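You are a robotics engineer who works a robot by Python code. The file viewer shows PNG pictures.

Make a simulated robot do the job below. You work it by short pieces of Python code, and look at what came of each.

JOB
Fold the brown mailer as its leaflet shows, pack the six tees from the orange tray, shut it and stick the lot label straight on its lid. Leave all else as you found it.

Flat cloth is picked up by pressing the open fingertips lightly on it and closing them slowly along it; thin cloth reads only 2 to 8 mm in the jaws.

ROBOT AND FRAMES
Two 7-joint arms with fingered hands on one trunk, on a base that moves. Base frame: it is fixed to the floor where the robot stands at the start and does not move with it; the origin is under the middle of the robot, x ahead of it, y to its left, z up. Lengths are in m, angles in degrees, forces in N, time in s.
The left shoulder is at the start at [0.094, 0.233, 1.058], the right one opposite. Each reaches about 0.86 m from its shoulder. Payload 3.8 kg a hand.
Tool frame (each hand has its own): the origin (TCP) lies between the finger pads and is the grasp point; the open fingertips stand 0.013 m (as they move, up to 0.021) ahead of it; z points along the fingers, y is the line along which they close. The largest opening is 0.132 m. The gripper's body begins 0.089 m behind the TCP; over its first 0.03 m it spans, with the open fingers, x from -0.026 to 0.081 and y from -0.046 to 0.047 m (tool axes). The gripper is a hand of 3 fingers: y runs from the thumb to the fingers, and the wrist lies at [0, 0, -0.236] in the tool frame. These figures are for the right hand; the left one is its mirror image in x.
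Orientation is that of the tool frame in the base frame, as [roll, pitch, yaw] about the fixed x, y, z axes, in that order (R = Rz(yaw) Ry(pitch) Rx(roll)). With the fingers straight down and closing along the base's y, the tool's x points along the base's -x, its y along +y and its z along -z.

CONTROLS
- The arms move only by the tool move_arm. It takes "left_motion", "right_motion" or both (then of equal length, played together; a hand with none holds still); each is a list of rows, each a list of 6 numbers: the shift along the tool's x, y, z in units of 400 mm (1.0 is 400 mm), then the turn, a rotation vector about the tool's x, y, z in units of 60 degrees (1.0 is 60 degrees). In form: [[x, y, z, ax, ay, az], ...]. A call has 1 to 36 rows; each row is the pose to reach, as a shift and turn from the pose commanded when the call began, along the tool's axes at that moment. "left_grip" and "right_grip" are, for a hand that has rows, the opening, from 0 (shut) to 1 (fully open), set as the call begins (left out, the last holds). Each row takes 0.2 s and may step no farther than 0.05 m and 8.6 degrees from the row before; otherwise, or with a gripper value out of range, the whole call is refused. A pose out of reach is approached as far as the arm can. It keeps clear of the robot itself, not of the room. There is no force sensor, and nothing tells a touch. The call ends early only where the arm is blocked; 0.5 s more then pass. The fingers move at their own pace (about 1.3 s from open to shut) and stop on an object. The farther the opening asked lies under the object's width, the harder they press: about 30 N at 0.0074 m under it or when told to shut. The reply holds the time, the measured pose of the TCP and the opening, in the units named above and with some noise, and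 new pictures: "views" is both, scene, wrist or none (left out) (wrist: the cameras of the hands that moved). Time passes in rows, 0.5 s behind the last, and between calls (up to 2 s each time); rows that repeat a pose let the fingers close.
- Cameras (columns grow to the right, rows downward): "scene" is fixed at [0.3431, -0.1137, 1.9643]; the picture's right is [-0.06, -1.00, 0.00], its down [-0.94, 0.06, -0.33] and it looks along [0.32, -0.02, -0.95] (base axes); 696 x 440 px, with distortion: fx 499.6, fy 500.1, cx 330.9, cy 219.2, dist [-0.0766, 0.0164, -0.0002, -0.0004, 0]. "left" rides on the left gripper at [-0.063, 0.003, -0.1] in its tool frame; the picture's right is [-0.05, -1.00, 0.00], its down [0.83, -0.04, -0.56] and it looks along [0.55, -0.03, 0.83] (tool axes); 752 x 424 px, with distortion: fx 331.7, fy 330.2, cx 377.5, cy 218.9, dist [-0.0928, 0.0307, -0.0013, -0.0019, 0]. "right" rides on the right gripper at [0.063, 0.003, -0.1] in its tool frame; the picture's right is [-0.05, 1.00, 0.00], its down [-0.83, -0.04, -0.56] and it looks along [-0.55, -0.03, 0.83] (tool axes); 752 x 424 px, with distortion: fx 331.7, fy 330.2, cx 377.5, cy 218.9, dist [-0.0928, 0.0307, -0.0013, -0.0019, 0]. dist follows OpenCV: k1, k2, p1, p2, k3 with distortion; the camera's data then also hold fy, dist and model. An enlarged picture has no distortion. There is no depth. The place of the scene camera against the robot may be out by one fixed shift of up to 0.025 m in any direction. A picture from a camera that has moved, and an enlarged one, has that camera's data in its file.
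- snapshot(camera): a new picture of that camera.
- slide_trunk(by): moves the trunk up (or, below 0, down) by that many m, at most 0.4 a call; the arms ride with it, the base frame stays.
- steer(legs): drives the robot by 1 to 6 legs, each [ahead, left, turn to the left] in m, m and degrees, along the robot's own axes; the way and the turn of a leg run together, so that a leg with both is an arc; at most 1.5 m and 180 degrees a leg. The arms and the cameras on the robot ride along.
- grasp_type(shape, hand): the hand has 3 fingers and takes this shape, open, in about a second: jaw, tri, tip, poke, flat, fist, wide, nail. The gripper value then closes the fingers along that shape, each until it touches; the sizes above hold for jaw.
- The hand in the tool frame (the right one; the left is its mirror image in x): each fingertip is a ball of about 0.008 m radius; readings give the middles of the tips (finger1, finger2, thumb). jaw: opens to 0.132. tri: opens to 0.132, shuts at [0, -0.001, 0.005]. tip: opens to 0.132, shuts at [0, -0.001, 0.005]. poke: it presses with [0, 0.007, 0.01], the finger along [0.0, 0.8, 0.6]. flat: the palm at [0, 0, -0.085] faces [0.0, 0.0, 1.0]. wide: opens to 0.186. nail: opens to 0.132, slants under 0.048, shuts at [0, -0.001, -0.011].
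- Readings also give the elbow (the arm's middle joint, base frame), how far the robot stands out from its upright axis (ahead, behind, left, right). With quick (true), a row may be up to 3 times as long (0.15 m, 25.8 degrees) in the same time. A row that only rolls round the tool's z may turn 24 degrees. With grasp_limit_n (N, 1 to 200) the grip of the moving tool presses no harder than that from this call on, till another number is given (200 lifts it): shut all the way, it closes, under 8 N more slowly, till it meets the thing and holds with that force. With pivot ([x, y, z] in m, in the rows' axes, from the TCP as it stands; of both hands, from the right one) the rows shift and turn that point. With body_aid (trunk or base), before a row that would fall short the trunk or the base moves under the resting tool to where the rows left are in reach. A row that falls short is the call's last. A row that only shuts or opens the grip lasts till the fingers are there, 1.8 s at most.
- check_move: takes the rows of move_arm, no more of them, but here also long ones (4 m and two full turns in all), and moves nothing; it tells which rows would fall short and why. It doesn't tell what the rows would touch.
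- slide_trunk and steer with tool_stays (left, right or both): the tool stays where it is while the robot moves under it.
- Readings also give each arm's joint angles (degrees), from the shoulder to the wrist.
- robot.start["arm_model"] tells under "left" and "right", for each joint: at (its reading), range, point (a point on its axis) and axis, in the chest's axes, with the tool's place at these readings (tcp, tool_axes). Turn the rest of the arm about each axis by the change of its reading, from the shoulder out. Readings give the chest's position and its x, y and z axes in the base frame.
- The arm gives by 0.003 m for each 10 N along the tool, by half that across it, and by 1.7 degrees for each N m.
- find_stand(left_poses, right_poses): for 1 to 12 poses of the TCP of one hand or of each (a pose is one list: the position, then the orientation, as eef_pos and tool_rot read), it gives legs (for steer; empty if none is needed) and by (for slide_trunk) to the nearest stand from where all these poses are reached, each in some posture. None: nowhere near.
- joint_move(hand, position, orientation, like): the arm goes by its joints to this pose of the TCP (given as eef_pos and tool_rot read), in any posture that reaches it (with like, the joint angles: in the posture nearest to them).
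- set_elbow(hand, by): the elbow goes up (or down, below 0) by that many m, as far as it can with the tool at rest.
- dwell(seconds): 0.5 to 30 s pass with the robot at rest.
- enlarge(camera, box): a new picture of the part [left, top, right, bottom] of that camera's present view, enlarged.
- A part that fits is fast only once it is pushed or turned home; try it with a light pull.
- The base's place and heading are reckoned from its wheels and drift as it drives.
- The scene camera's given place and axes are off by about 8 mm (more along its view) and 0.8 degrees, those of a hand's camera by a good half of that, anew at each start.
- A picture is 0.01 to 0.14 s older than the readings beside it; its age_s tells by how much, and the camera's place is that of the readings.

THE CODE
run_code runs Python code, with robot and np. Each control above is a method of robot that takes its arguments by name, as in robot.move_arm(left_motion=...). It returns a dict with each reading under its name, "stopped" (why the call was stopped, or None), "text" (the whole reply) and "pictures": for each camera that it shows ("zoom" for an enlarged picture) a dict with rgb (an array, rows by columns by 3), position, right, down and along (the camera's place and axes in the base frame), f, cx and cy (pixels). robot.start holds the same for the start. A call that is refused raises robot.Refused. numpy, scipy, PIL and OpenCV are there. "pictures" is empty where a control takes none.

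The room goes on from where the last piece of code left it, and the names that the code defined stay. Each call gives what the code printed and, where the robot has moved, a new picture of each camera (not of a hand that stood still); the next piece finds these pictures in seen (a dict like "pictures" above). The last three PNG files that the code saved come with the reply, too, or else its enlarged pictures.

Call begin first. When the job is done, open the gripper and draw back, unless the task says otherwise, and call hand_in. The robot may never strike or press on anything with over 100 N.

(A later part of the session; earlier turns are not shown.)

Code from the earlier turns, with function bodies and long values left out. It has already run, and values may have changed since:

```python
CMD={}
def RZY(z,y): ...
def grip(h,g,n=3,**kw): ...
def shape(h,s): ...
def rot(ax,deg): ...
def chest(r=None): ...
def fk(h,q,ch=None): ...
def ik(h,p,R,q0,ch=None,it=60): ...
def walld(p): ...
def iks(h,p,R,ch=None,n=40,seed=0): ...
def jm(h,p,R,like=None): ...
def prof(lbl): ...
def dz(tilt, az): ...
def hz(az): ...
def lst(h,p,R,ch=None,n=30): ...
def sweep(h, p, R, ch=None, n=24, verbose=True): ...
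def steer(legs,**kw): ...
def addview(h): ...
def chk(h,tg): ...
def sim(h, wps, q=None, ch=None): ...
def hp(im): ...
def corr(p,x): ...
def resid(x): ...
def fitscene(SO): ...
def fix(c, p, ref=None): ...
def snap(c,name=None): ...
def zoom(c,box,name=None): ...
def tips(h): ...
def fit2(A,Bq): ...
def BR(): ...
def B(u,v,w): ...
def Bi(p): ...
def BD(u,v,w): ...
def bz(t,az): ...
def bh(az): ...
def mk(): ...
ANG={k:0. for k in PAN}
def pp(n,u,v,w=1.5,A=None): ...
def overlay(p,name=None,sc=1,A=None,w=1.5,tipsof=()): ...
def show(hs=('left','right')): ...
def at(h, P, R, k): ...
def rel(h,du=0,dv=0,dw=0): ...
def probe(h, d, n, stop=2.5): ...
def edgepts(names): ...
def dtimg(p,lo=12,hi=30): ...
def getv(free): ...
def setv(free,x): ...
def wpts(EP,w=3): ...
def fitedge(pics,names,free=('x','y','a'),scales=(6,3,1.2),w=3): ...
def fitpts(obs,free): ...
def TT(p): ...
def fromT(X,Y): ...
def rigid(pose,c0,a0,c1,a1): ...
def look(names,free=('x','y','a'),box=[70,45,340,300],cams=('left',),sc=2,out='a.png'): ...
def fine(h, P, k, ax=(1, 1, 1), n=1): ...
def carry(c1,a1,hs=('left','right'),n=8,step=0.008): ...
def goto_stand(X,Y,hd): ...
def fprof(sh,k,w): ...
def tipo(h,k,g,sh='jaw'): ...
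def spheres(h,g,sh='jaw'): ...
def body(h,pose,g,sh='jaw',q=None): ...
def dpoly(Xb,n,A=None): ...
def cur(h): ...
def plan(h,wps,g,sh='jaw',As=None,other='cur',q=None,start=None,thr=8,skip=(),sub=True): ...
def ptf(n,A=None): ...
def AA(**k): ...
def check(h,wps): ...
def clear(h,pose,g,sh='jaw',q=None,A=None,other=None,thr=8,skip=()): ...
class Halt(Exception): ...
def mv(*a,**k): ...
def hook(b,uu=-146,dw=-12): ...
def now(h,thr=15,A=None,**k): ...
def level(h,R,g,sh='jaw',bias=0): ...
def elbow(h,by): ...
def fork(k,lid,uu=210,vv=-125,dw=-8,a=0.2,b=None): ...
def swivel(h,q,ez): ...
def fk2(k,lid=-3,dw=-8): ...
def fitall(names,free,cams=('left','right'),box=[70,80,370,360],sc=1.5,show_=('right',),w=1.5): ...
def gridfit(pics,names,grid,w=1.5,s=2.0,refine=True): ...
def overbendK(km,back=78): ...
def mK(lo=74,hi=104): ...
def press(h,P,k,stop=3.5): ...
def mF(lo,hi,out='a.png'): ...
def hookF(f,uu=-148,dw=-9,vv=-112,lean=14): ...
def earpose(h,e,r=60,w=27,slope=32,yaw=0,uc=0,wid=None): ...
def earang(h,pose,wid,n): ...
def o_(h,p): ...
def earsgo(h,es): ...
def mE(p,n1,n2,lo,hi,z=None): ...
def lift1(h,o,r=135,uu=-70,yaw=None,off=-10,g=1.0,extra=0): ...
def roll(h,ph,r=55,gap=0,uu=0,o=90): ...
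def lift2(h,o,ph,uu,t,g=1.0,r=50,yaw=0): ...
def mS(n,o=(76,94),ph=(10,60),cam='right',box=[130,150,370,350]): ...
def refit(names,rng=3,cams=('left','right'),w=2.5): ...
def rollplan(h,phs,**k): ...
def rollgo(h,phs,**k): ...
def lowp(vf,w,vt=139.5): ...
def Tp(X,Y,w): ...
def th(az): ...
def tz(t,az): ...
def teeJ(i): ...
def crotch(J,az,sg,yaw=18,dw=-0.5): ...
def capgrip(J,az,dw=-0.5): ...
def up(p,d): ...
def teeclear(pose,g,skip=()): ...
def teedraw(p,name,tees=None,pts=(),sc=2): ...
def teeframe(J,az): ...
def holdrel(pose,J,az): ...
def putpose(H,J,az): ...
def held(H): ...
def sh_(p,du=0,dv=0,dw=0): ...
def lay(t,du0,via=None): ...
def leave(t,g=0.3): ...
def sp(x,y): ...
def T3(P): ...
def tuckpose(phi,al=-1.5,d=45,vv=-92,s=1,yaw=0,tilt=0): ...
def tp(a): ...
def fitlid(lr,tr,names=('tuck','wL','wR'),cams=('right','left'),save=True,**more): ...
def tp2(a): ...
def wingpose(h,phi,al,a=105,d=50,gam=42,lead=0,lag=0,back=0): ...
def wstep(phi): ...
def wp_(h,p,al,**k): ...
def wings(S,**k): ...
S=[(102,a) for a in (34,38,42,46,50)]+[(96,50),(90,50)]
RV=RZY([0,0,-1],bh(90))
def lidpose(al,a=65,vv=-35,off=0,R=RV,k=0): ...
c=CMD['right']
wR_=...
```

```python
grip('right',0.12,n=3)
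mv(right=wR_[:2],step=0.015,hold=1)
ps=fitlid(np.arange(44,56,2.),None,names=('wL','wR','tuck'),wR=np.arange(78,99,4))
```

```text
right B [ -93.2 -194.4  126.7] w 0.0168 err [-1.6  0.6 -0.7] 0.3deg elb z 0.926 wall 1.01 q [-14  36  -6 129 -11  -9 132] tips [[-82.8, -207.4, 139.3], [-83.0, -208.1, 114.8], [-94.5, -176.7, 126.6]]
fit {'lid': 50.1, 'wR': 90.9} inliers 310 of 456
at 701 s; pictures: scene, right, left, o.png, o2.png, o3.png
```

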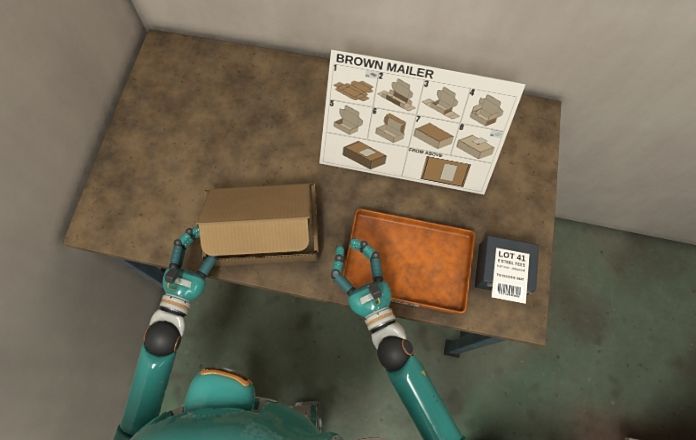

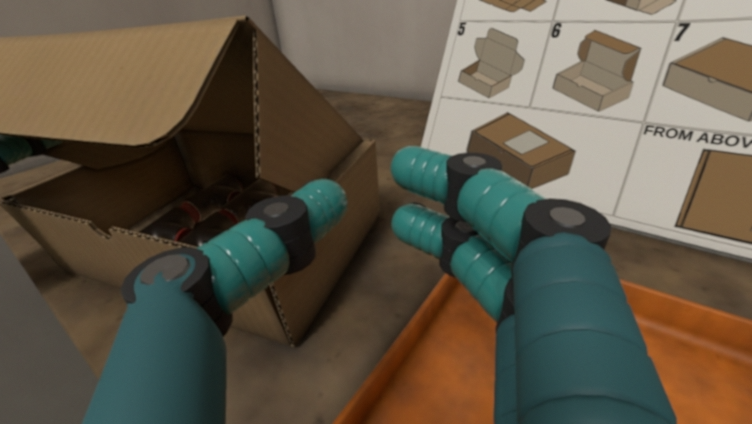

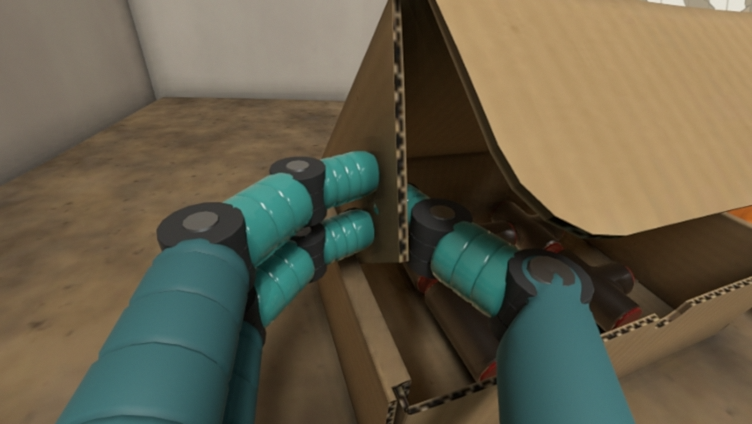

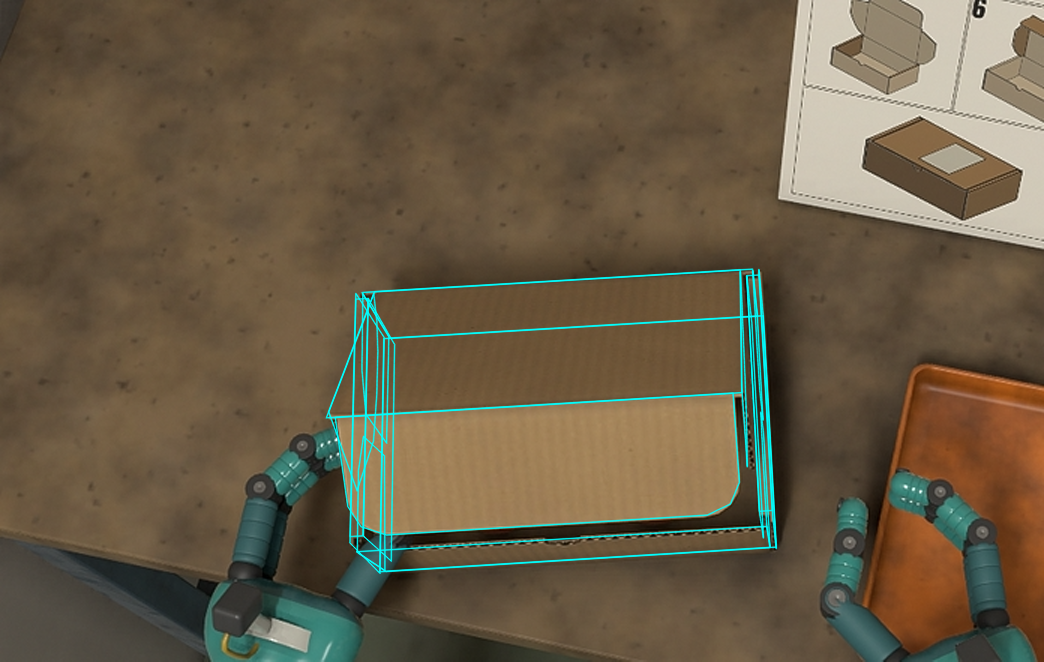

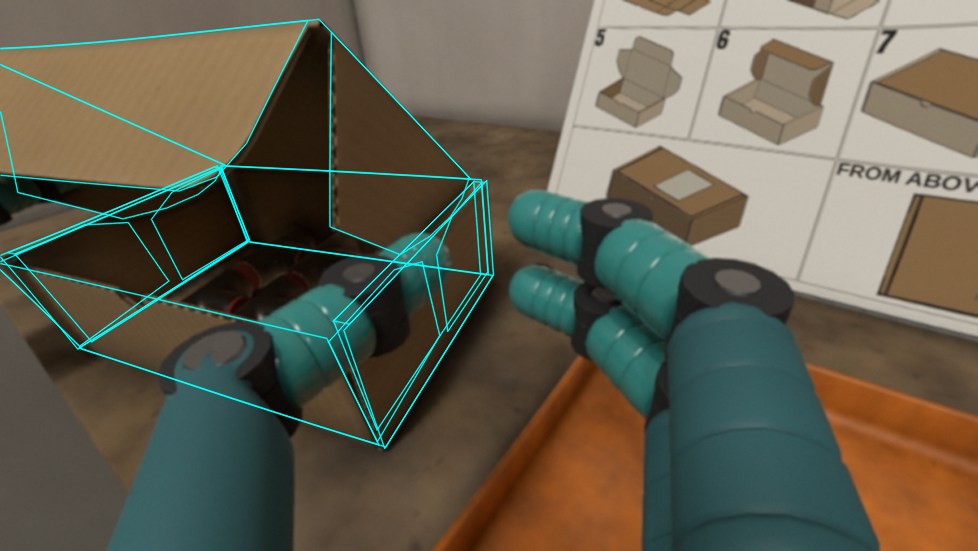

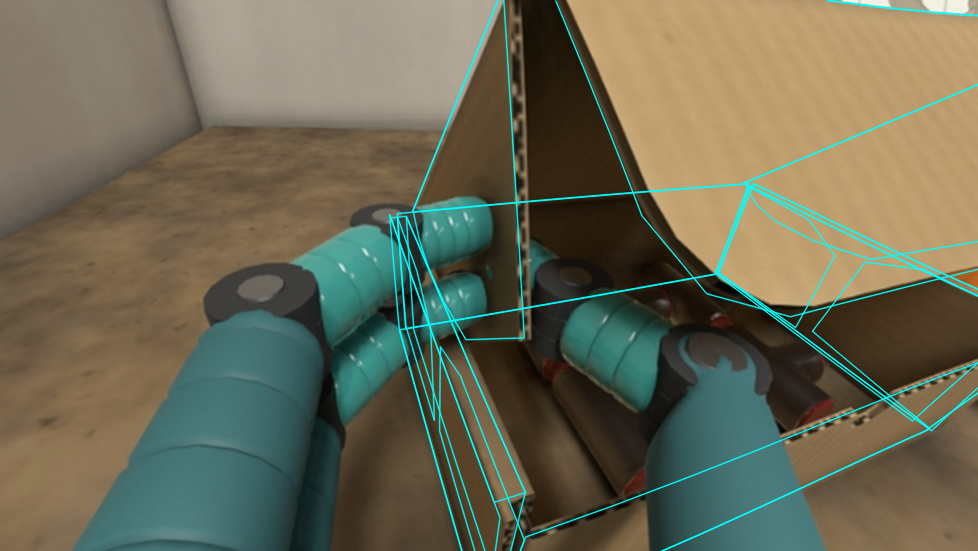

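```python
mv(right=wR_[2:3],rg=0.03)
plan('right',wR_[3:],0.03,thr=14)
mv(right=wR_[3:6],hold=1)
mv(right=[lidpose(50,off=12),lidpose(50,off=1)],step=0.01,hold=1)
```

```text
right B [ -19.8 -229.5  189.4] w 0.0035 err [ 0.2  0.5 -0.6] 0.3deg elb z 1.233 wall 1.06 q [ 46 102 -52 123  70 -14 110] tips [[-5.4, -231.0, 197.2], [-15.5, -239.7, 177.1], [-22.9, -218.9, 186.6]]
0 ok [ 83  75 -57 100  96 -78  40] ez 1.22 wall 0.96 {}
1 ok [ 97  48 -66  75  93 -99 -18] ez 1.22 wall 0.81 {}
2 ok [ 96  35 -69  55  88 -92 -47] ez 1.19 wall 0.74 {}
3 ok [ 92  38 -70  65  87 -90 -41] ez 1.17 wall 0.76 {'lid:f1tip': 4, 'lid:f1': 6, 'lid:thtip': 12}
right B [ 77.9 -44.4 165.1] w 0.0035 err [-1.4 -1.4  0.1] 0.5deg elb z 1.190 wall 0.74 q [ 95  34 -68  55  88 -93 -48] tips [[65.7, -34.3, 160.6], [89.8, -34.1, 160.1], [77.7, -54.8, 160.6]]
right B [ 55.  -43.  136.3] w 0.0035 err [1.3 0.  0.7] 0.4deg elb z 1.173 wall 0.76 q [ 92  38 -70  65  88 -90 -41] tips [[42.8, -32.8, 131.8], [66.9, -32.7, 131.3], [54.8, -53.4, 131.8]]
at 709 s; pictures: scene, right, left
```

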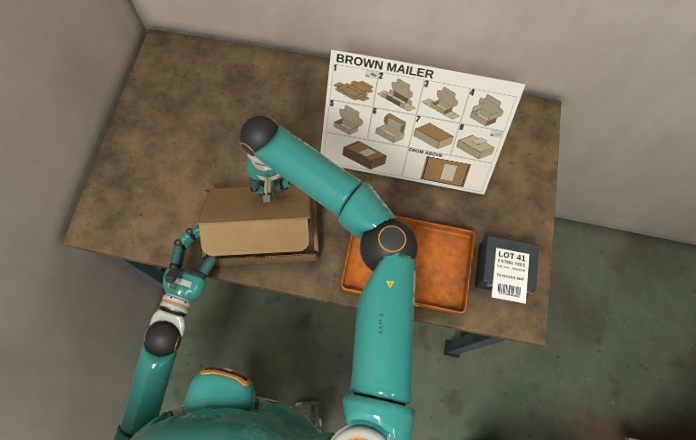

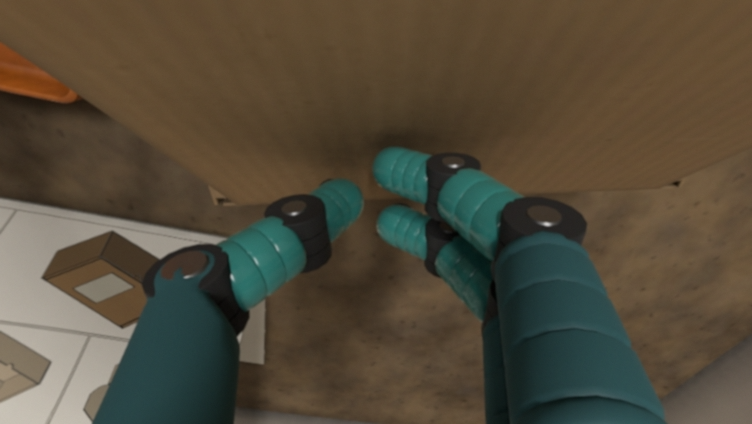

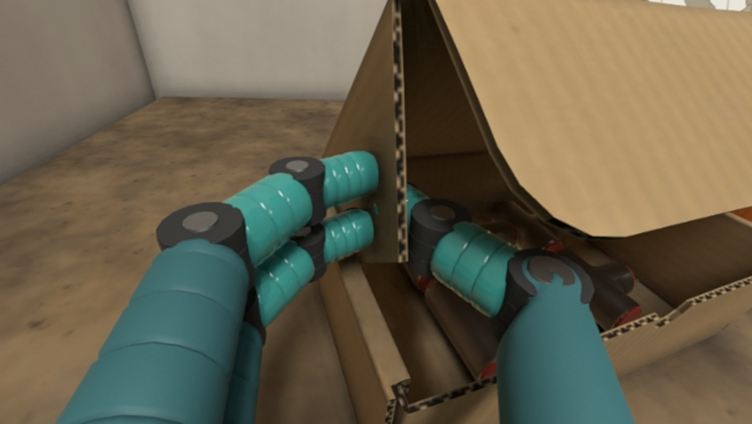

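```python
RT=RZY(bz(86,-22),bh(68))
def tuckpush(al,phi,d=55,vv=15,off=0):
    return at('left',B(*pp('tuck',321+d,vv,-8.7-off,AA(lid=al,tuck=phi))),RT,tipo('left',1,0.03*0))
c=CMD['left'];wL_=[sh_(c,-45,0,0),sh_(c,-95,-10,5)]
plan('left',wL_,0.12,thr=12)
grip('left',0.12,n=3)
mv(left=wL_,step=0.015,hold=1)
mv(right=[lidpose(a) for a in (52,55,58)],step=0.004,hold=1)
ps=fitlid(np.arange(50,62,2.),np.arange(70,84,3.),names=('wL','wR','tuck'))
S=[(58,77,55,25),(58,77,55,3),(58,85,55,0),(58,95,55,0),(58,105,55,0),(62,105,52,0),(67,104,47,0)]
plan('left',[tuckpush(al,p,d,off=o) for al,p,d,o in S],0.03,As=[dict(lid=s[0],tuck=s[1]) for s in S],thr=12)
```

```text
0 ok [ -2   5 -25 122  -6 -20  95] ez 0.85 wall 0.33 {'tuck:th': 12, 'wL:f2tip': 5, 'wL:f1tip': 5, 'wL:thtip': 7, 'wL:th': 7, 'wL:f2': 11, 'wL:f1': 11}
1 ok [-11   4 -29 129  -9 -19  93] ez 0.86 wall 0.36 {}
left B [-130.9  110.3  123. ] w 0.0169 err [-1.8  0.8  1.1] 0.2deg elb z 0.860 wall 0.36 q [-11   4 -29 129  -9 -19  94] tips [[-120.9, 124.1, 135.2], [-121.3, 123.6, 110.4], [-132.7, 93.2, 123.0]]
right B [ 47.9 -41.7 129.3] w 0.0035 err [1.4 1.3 0.9] 0.4deg elb z 1.169 wall 0.77 q [ 91  39 -70  68  87 -89 -40] tips [[35.5, -33.5, 124.2], [59.8, -31.4, 124.3], [47.7, -52.1, 124.8]]
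fit {'lid': 57.1, 'tuck': 73.2} inliers 251 of 410
0 ok [ -7 -11 -39 127 -19 -32  88] ez 0.86 wall 0.44 {'tuck:f2tip': 4, 'tuck:f2': 6, 'BELLY:fore': -15, 'BELLY:elbow': 13}
1 ok [ -5 -11 -37 123 -18 -30  89] ez 0.86 wall 0.43 {'BELLY:fore': -10, 'BELLY:elbow': 15, 'tuck:f2tip': 3, 'tuck:f2': 4}
2 ok [ -4 -11 -36 121 -17 -28  89] ez 0.86 wall 0.43 {'tuck:f2tip': 0, 'tuck:f2': 1, 'BELLY:fore': 0}
3 ok [ -3 -11 -35 119 -17 -27  89] ez 0.86 wall 0.42 {'tuck:f2tip': 0, 'tuck:f2': 1, 'tuck:f1tip': 10, 'tuck:f1': 11, 'BELLY:fore': 5}
4 ok [ -2 -11 -34 117 -16 -27  90] ez 0.86 wall 0.42 {'tuck:f2tip': 0, 'tuck:f2': 1, 'tuck:f1tip': 6, 'tuck:f1': 7, 'tuck:thtip': 11, 'BELLY:fore': 10}
5 ok [ -2 -11 -34 116 -17 -25  90] ez 0.86 wall 0.42 {'tuck:f2tip': 0, 'tuck:f2': 1, 'tuck:f1tip': 4, 'tuck:f1': 6, 'tuck:thtip': 11, 'BELLY:fore': 11}
6 ok [ -3 -10 -34 115 -17 -23  90] ez 0.86 wall 0.42 {'F:f2': 11, 'tuck:f2tip': 0, 'tuck:f2': 1, 'tuck:f1tip': 3, 'tuck:f1': 4, 'tuck:thtip': 10, 'BELLY:fore': 11}
at 714 s; pictures: scene, right, left, o.png, o2.png, o3.png
```

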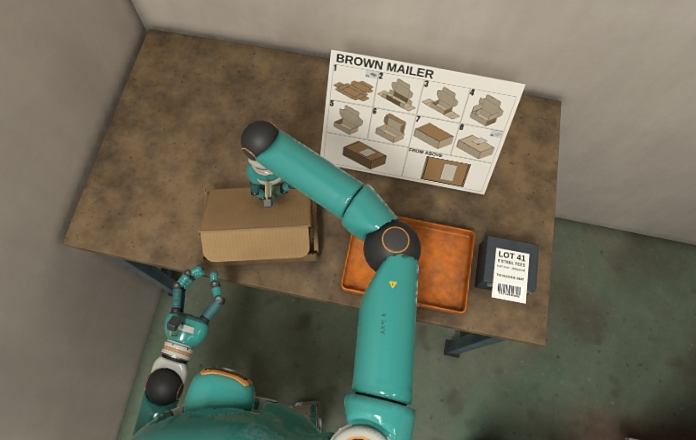

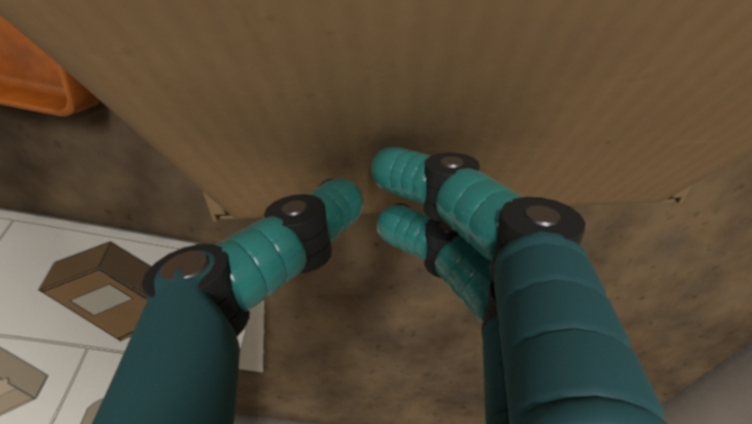

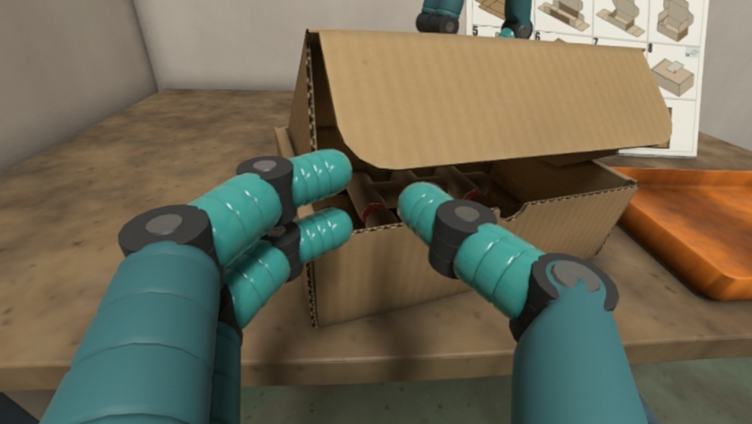

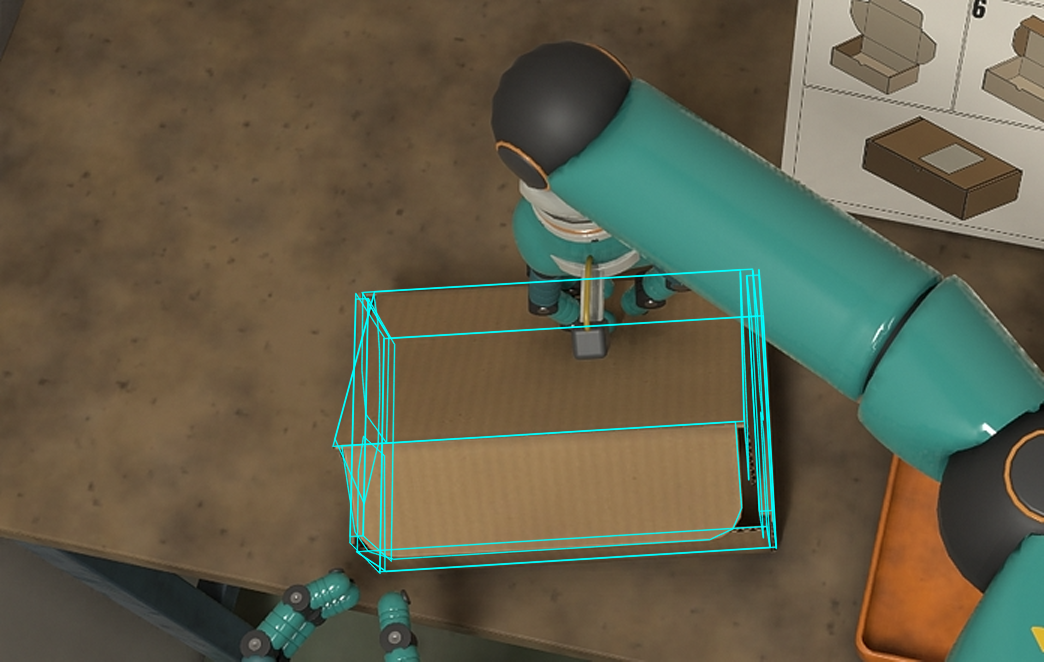

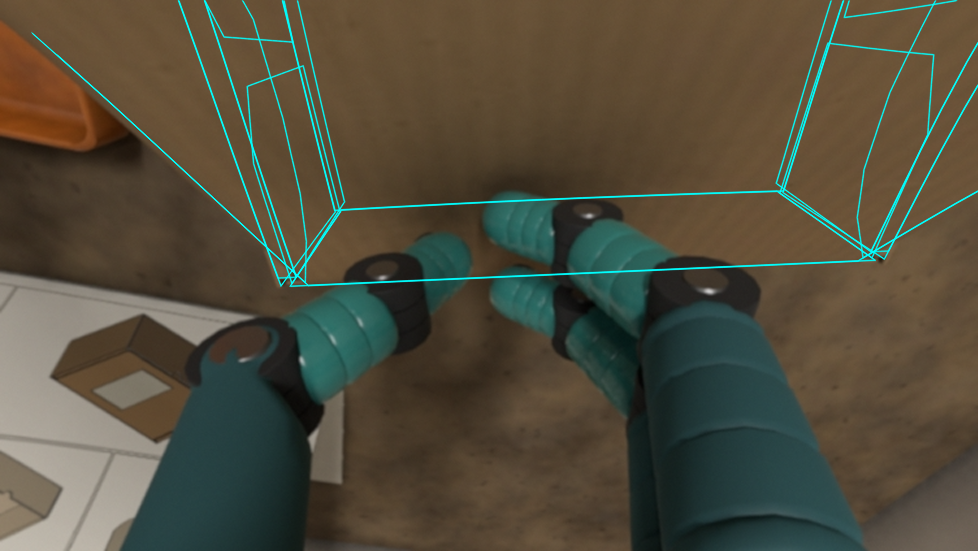

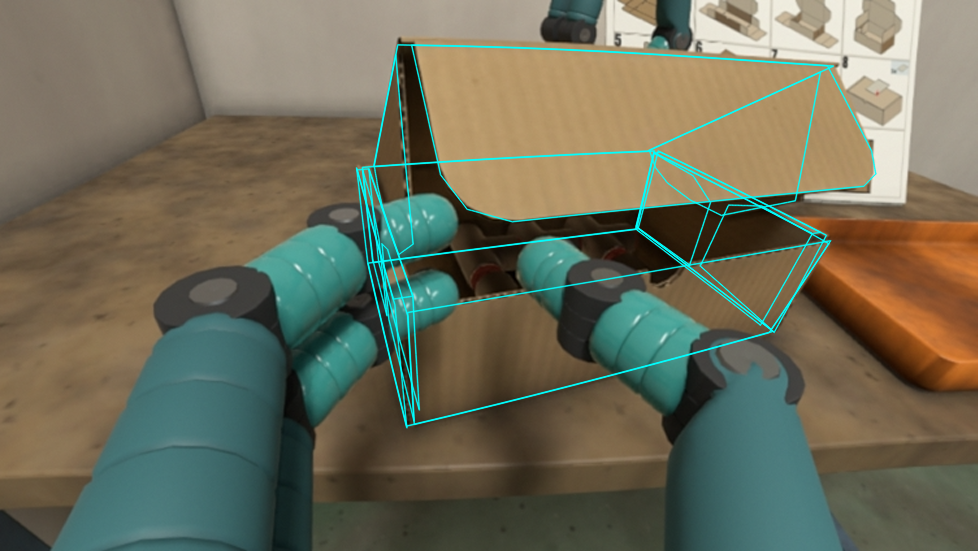

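```python
RT=RZY(bz(86,-36),bh(54))
def tuckpush(al,phi,d=55,vv=25,off=0):
    return at('left',B(*pp('tuck',321+d,vv,-8.7-off,AA(lid=al,tuck=phi))),RT,tipo('left',1,0.03))
S=[(57,73,55,22),(57,73,55,3),(57,85,55,0),(57,95,55,0),(57,106,55,0),(62,106,52,0),(67,105,47,0)]
w_=(sh_(CMD['left'],5,-20,40)[0],RT)
plan('left',[w_]+[tuckpush(al,p,d,off=o) for al,p,d,o in S],0.03,As=[{}]+[dict(lid=s[0],tuck=s[1]) for s in S],thr=12)
mv(left=[w_,tuckpush(57,73,off=22)],lg=0.03,step=0.02)
mv(left=[tuckpush(57,73,off=3)]+[tuckpush(57,p) for p in (78,85,92)],step=0.006,hold=1)
ps=fitlid(np.arange(50,64,2.),np.arange(80,100,3.),names=('wL','wR','tuck'),cams=('left',))
```

```text
0 ok [  6  23 -30 135  10 -32  98] ez 0.87 wall 0.23 {'tuck:f2tip': 8, 'tuck:f2': 9}
1 ok [  8  10 -36 131   0 -38  96] ez 0.85 wall 0.30 {}
2 ok [  9  10 -36 128   1 -34  96] ez 0.85 wall 0.29 {'tuck:f2': 4, 'tuck:f2tip': 4}
3 ok [ 10  11 -35 125   2 -32  96] ez 0.85 wall 0.29 {'tuck:f2': 1, 'tuck:f2tip': 1}
4 ok [ 10  11 -35 123   2 -30  97] ez 0.85 wall 0.29 {'tuck:f2': 1, 'tuck:f2tip': 1, 'tuck:f1': 11, 'tuck:f1tip': 11}
5 ok [ 11  11 -35 121   3 -29  97] ez 0.85 wall 0.29 {'tuck:f2': 0, 'tuck:f2tip': 1, 'tuck:f1': 7, 'tuck:f1tip': 7}
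6 ok [ 10  11 -35 119   2 -27  97] ez 0.85 wall 0.29 {'tuck:f2': 0, 'tuck:f2tip': 1, 'tuck:f1': 4, 'tuck:f1tip': 5}
7 ok [ 10  11 -35 118   2 -25  96] ez 0.85 wall 0.29 {'F:f2': 11, 'tuck:f2': 0, 'tuck:f2tip': 1, 'tuck:f1': 3, 'tuck:f1tip': 3}
left B [-123.7   19.1  172.5] w 0.0049 err [-1.4 -0.3  0.3] 0.3deg elb z 0.848 wall 0.30 q [  8  10 -37 131   0 -37  96] tips [[-112.9, 22.6, 183.9], [-115.2, 23.7, 160.5], [-126.3, 7.5, 171.7]]
left B [-99.9  20.  140.8] w 0.0052 err [-2.8  0.6  0.2] 0.4deg elb z 0.851 wall 0.28 q [ 10  12 -36 124   2 -30  97] tips [[-89.1, 23.4, 152.2], [-91.3, 24.6, 128.8], [-102.5, 8.4, 140.0]]
fit {'lid': 57.5, 'tuck': 83.9} inliers 180 of 322
at 718 s; pictures: scene, left, o.png, o2.png
```

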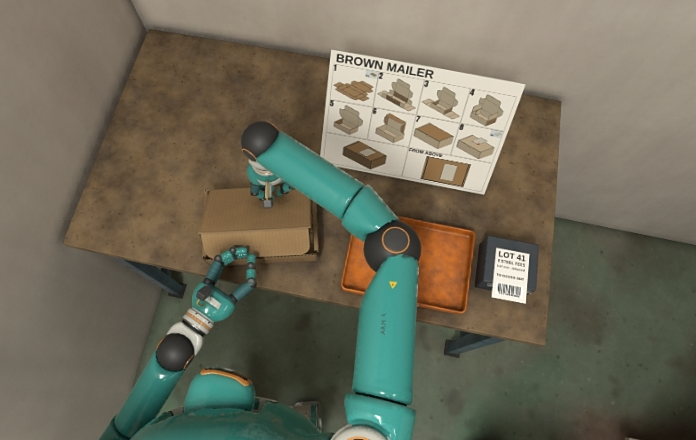

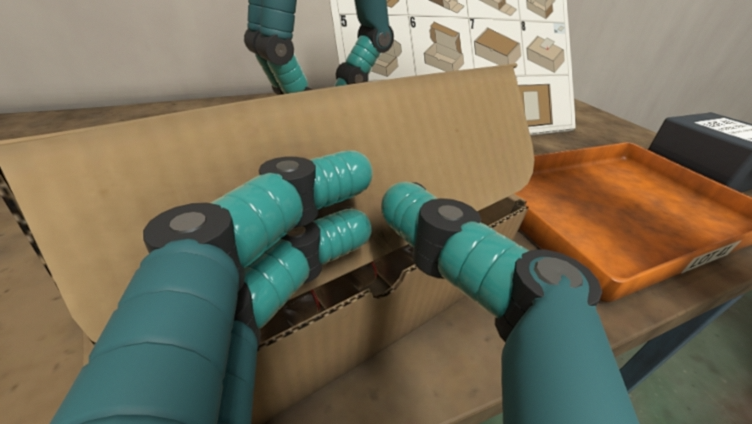

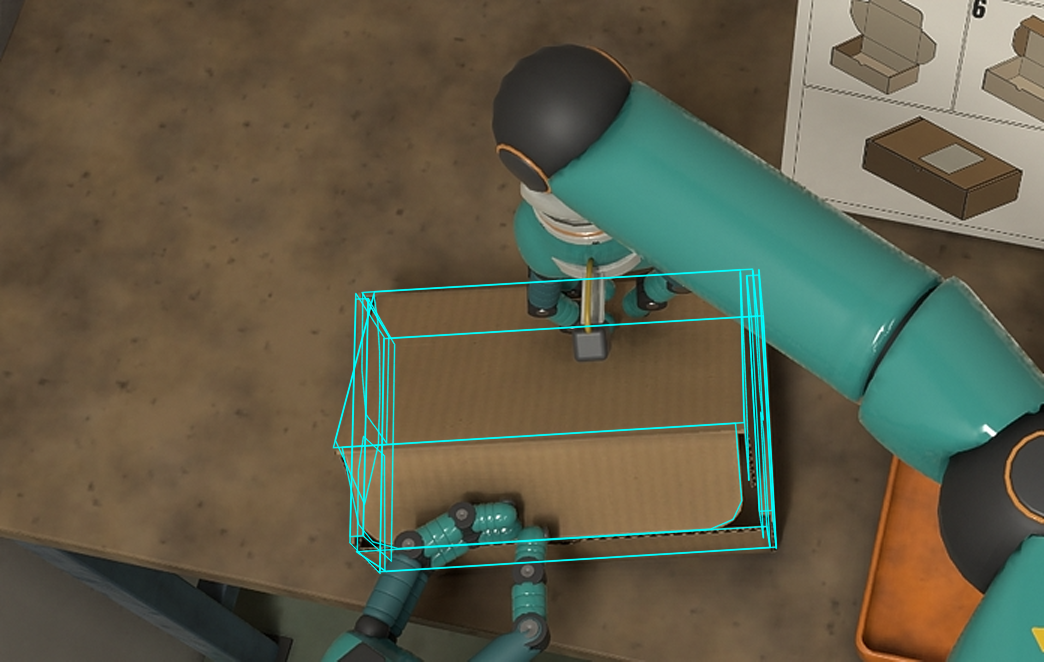

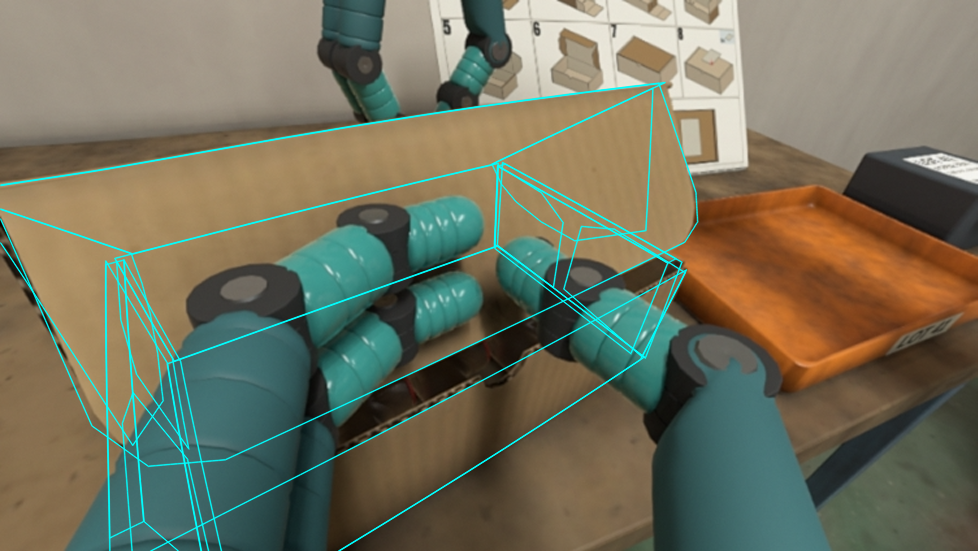

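```python
def tk(al,p,d=55,off=0): return sh_(tuckpush(al,p,d,off=off),4,0,0)
mv(left=[tk(58,p) for p in (92,97,102,106)],step=0.005,hold=1)
ps=fitlid(np.arange(54,66,1.5),np.arange(92,112,2.),names=('wL','wR','tuck'),cams=('left',))
print('tuck tip',pp('tuck',394,0,0),'wall top inner',pp('F',-160,0,3))
```

```text
left B [-85.6  20.8 130.7] w 0.0052 err [-2.9  1.4  0.8] 0.4deg elb z 0.853 wall 0.28 q [ 12  12 -35 120   3 -28  97] tips [[-74.8, 24.2, 142.1], [-77.0, 25.3, 118.7], [-88.2, 9.2, 129.9]]
fit {'lid': 58.8, 'tuck': 104.1} inliers 189 of 328
tuck tip [-77.0067   0.      96.5057] wall top inner [-87.3039   0.      79.3339]
at 719 s; pictures: scene, left, o.png, o2.png
```

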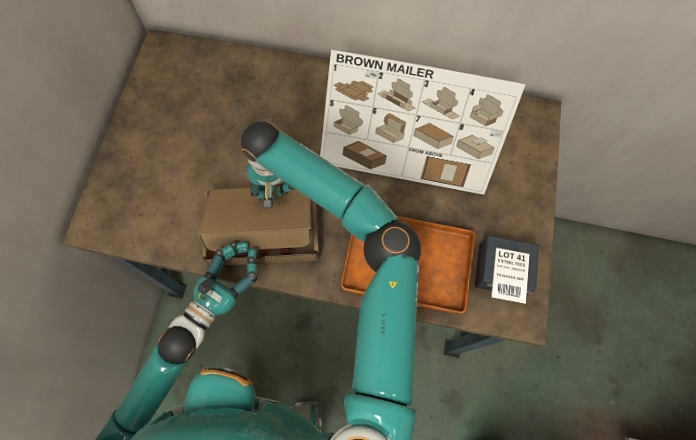

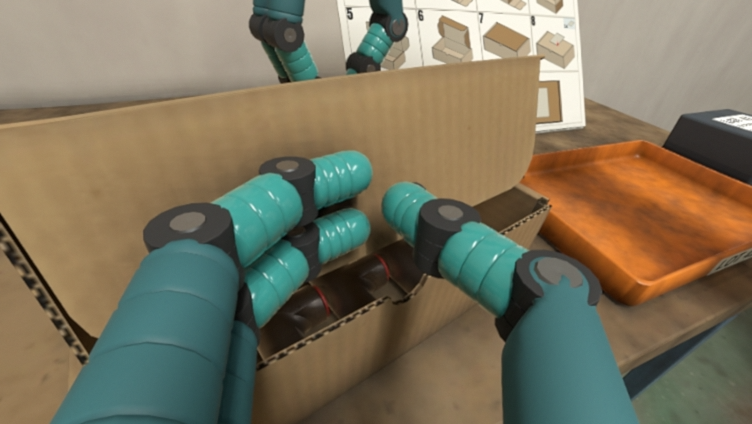

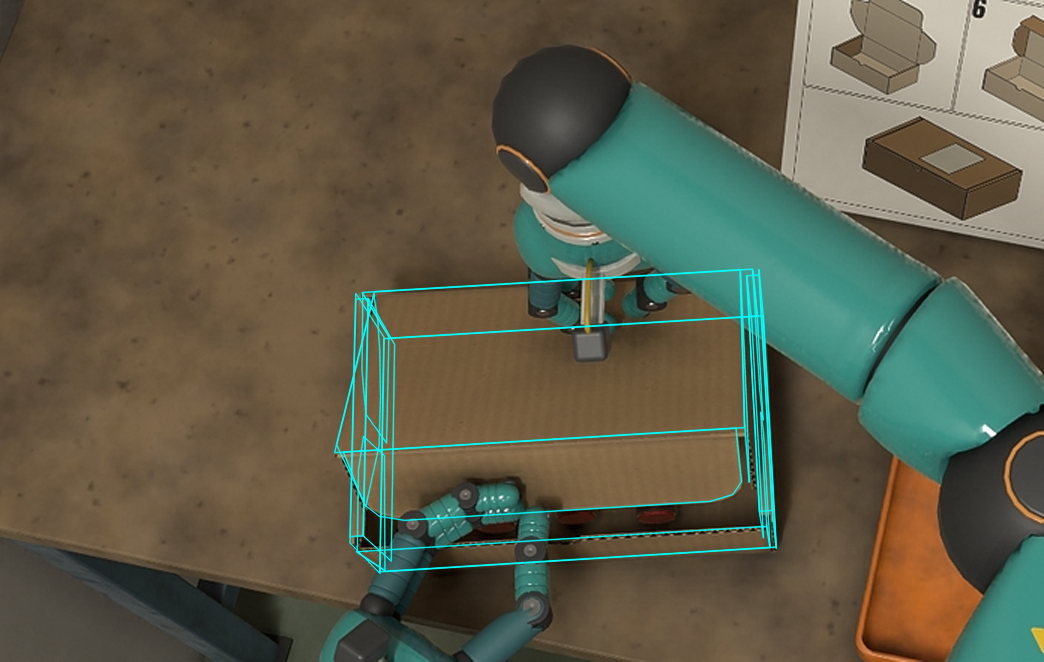

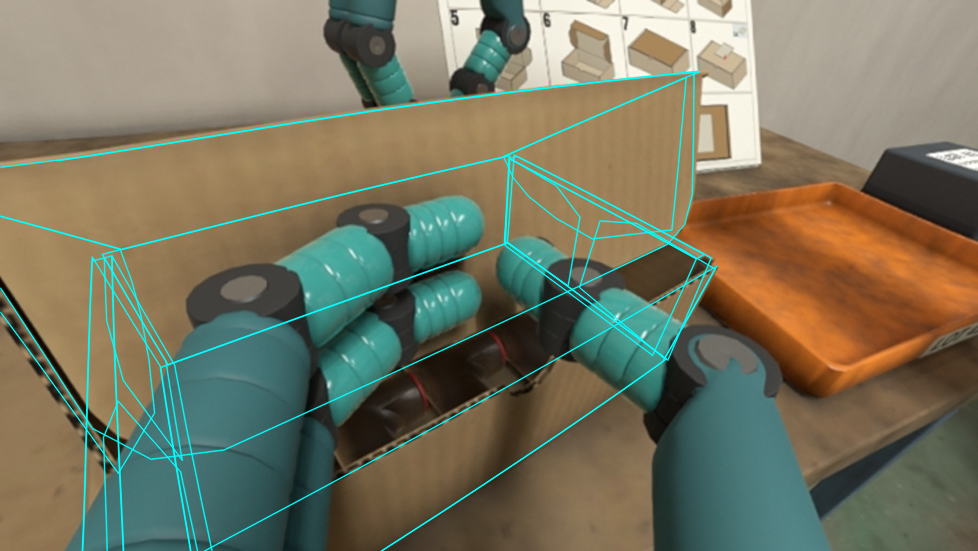

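```python
S=[(60,106,54),(62,105,52),(64,105,50),(66,104,47),(68,104,44),(70,103,40)]
print([np.round(Bi(tk(*s)[0])) for s in S])
mv(left=[tk(*s) for s in S],right=[lidpose(s[0]+1) for s in S],step=0.004,hold=1)
ps=fitlid(np.arange(64,76,1.5),np.arange(94,110,2.),names=('wL','wR','tuck'),cams=('left',))
print('tuck tip',pp('tuck',394,0,0))
```

```text
[array([-84.,  19., 125.]), array([-85.,  19., 122.]), array([-86.,  19., 118.]), array([-87.,  19., 116.]), array([-87.,  19., 113.]), array([-88.,  19., 111.])]
left B [-90.7  18.6 110. ] w 0.0046 err [-2.9 -0.7 -1.3] 0.2deg elb z 0.852 wall 0.28 q [ 10  12 -36 118   2 -25  97] tips [[-79.9, 22.1, 121.4], [-80.5, 23.8, 97.6], [-93.3, 7.0, 109.2]]
right B [ 39.9 -42.2 118.8] w 0.0041 err [2.1 0.8 2.5] 0.4deg elb z 1.167 wall 0.77 q [ 89  39 -70  71  86 -88 -37] tips [[27.8, -33.6, 113.6], [51.9, -32.0, 113.9], [39.7, -52.6, 114.3]]
fit {'lid': 68.1, 'tuck': 103.2} inliers 197 of 366
tuck tip [-78.7431   0.      70.5159]
at 721 s; pictures: scene, right, left, o.png, o2.png
```

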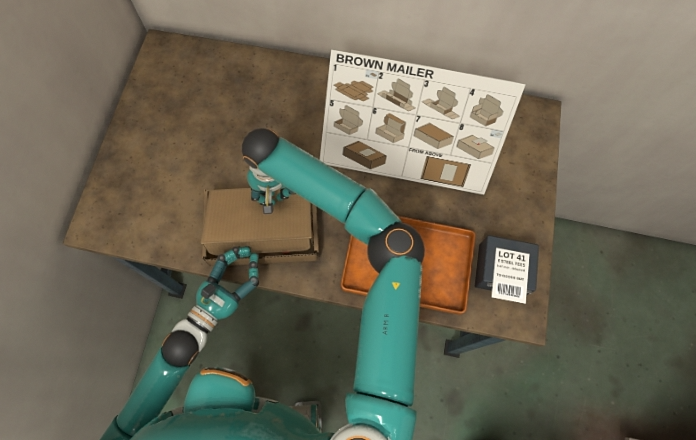

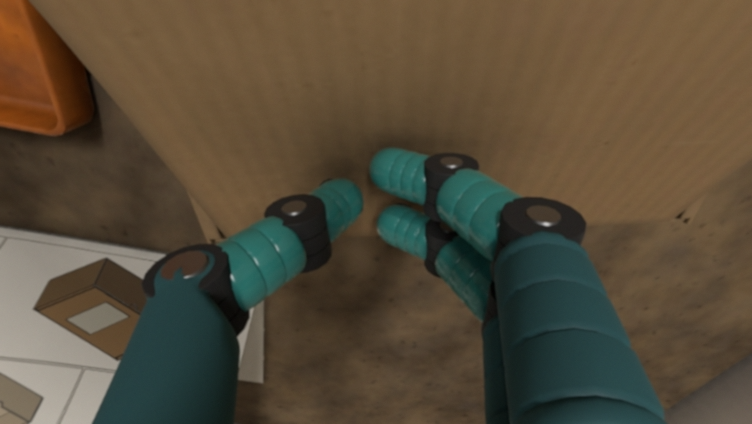

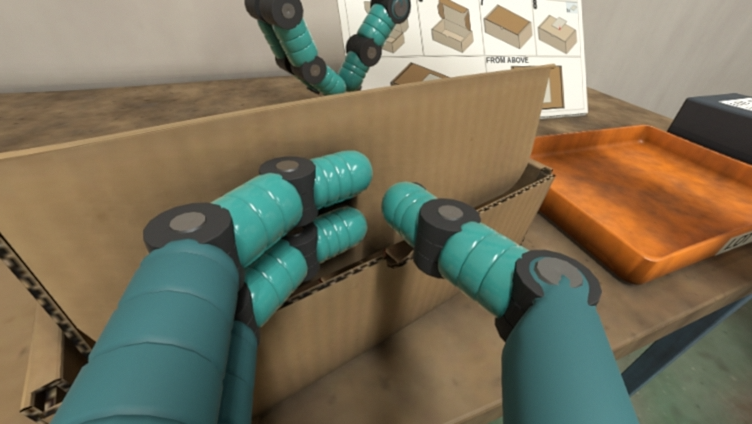

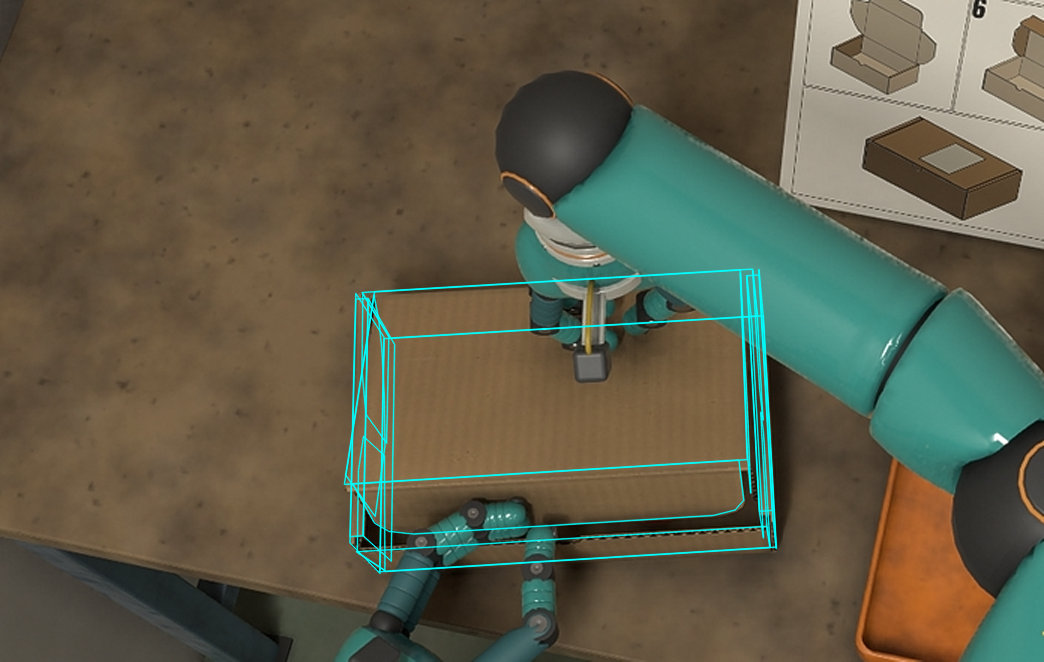

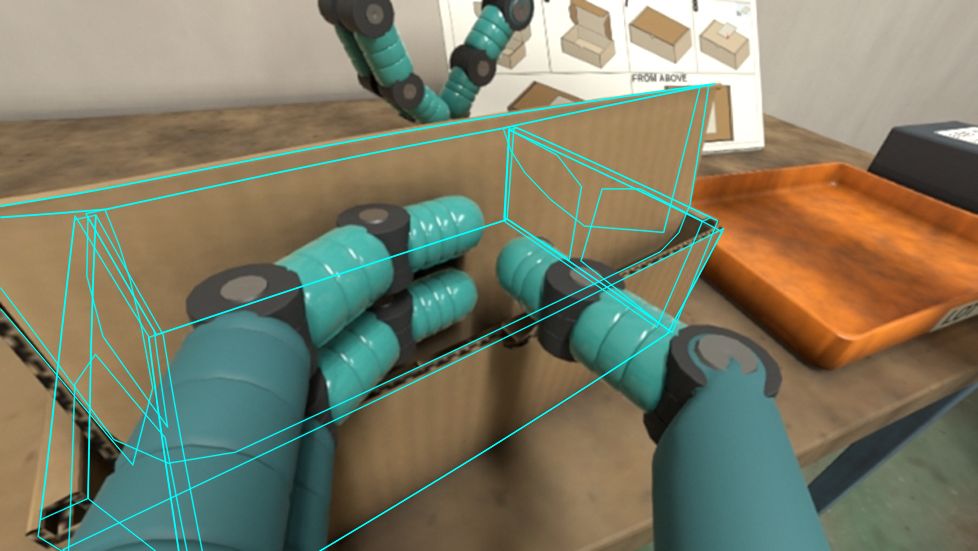

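```python
mv(left=[rel('left',-1,0,0),rel('left',-2,0,0)],right=[lidpose(73),lidpose(75)],step=0.004,hold=1,quiet=True)
mv(left=[rel('left',-10,0,2),rel('left',-45,10,5)],step=0.008,hold=1)
ps=fitlid(np.arange(66,78,1.5),np.arange(88,104,2.),names=('wL','wR','tuck','F'),cams=('left',),F=[81,83,85,87])
```

```text
left B [-136.5   27.9  116.5] w 0.005 err [-1.7 -1.4  0.2] 0.2deg elb z 0.848 wall 0.29 q [  2  14 -38 126  -1 -25  96] tips [[-125.7, 31.4, 127.9], [-128.0, 33.7, 103.9], [-139.1, 16.3, 115.7]]
fit {'lid': 73.7, 'tuck': 96.3, 'F': 85.0} inliers 390 of 577
at 724 s; pictures: scene, right, left, o.png, o2.png
```

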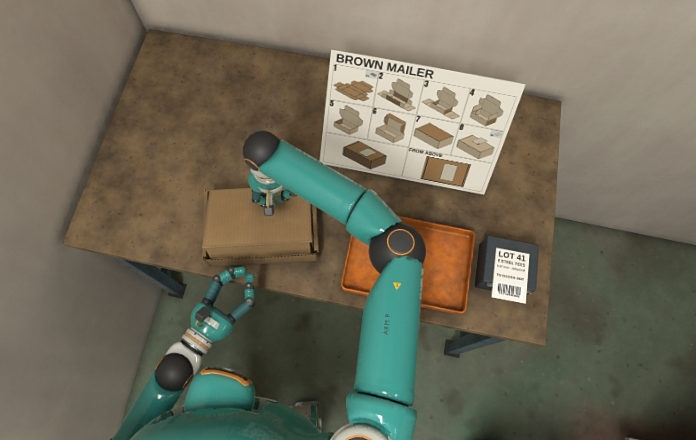

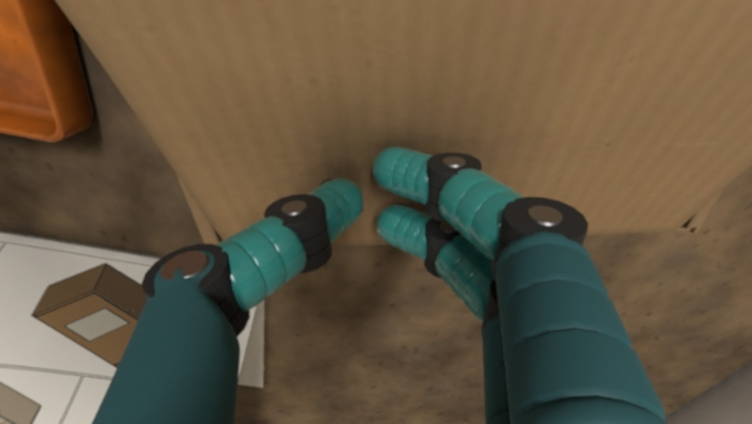

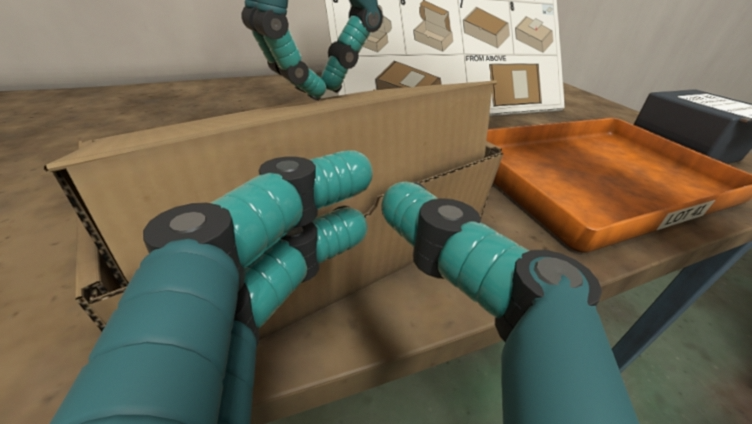

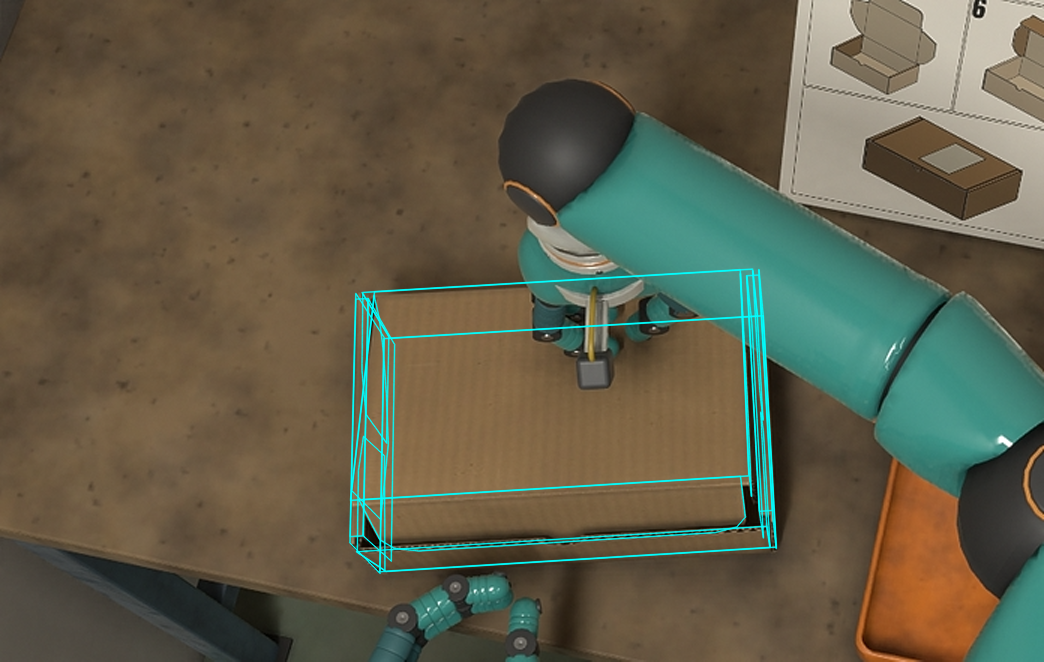

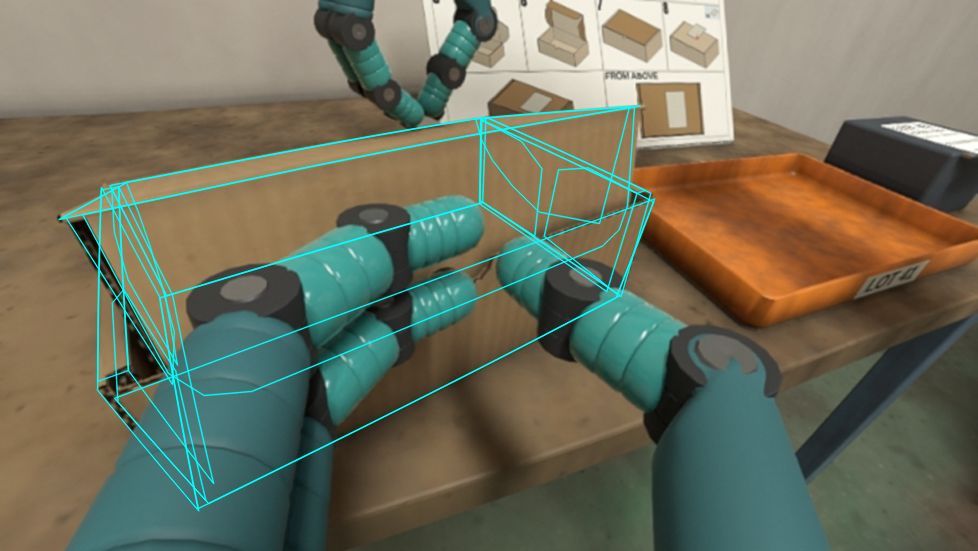

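```python
mv(right=[lidpose(73,off=6),lidpose(70,off=15)],step=0.005,hold=1,quiet=True)
ps=fitlid(np.arange(62,78,1.5),None,names=('wL','wR','tuck'),cams=('left',),save=False)
al=ANG['lid']
mv(right=[lidpose(al,a=138,vv=8,off=18),lidpose(al,a=138,vv=8,off=2)],step=0.02,quiet=True)
mv(right=[lidpose(a,a=138,vv=8) for a in np.arange(al+2,87,2)],step=0.005,hold=1)
ps=fitlid(np.arange(80,92,1.5),None,names=('lid','F'),cams=('left',),F=[81,83,85,87])
```

```text
fit {'lid': 73.7} inliers 249 of 389
right B [-41.6   1.1 107.1] w 0.0037 err [-0.5  1.1 -0.2] 0.2deg elb z 1.156 wall 0.78 q [ 87  40 -71  91  85 -88 -19] tips [[-54.0, 10.3, 101.7], [-29.6, 11.4, 102.1], [-41.8, -9.2, 102.6]]
fit {'lid': 87.0, 'F': 85.2} inliers 263 of 404
at 730 s; pictures: scene, right, o.png, o2.png
```

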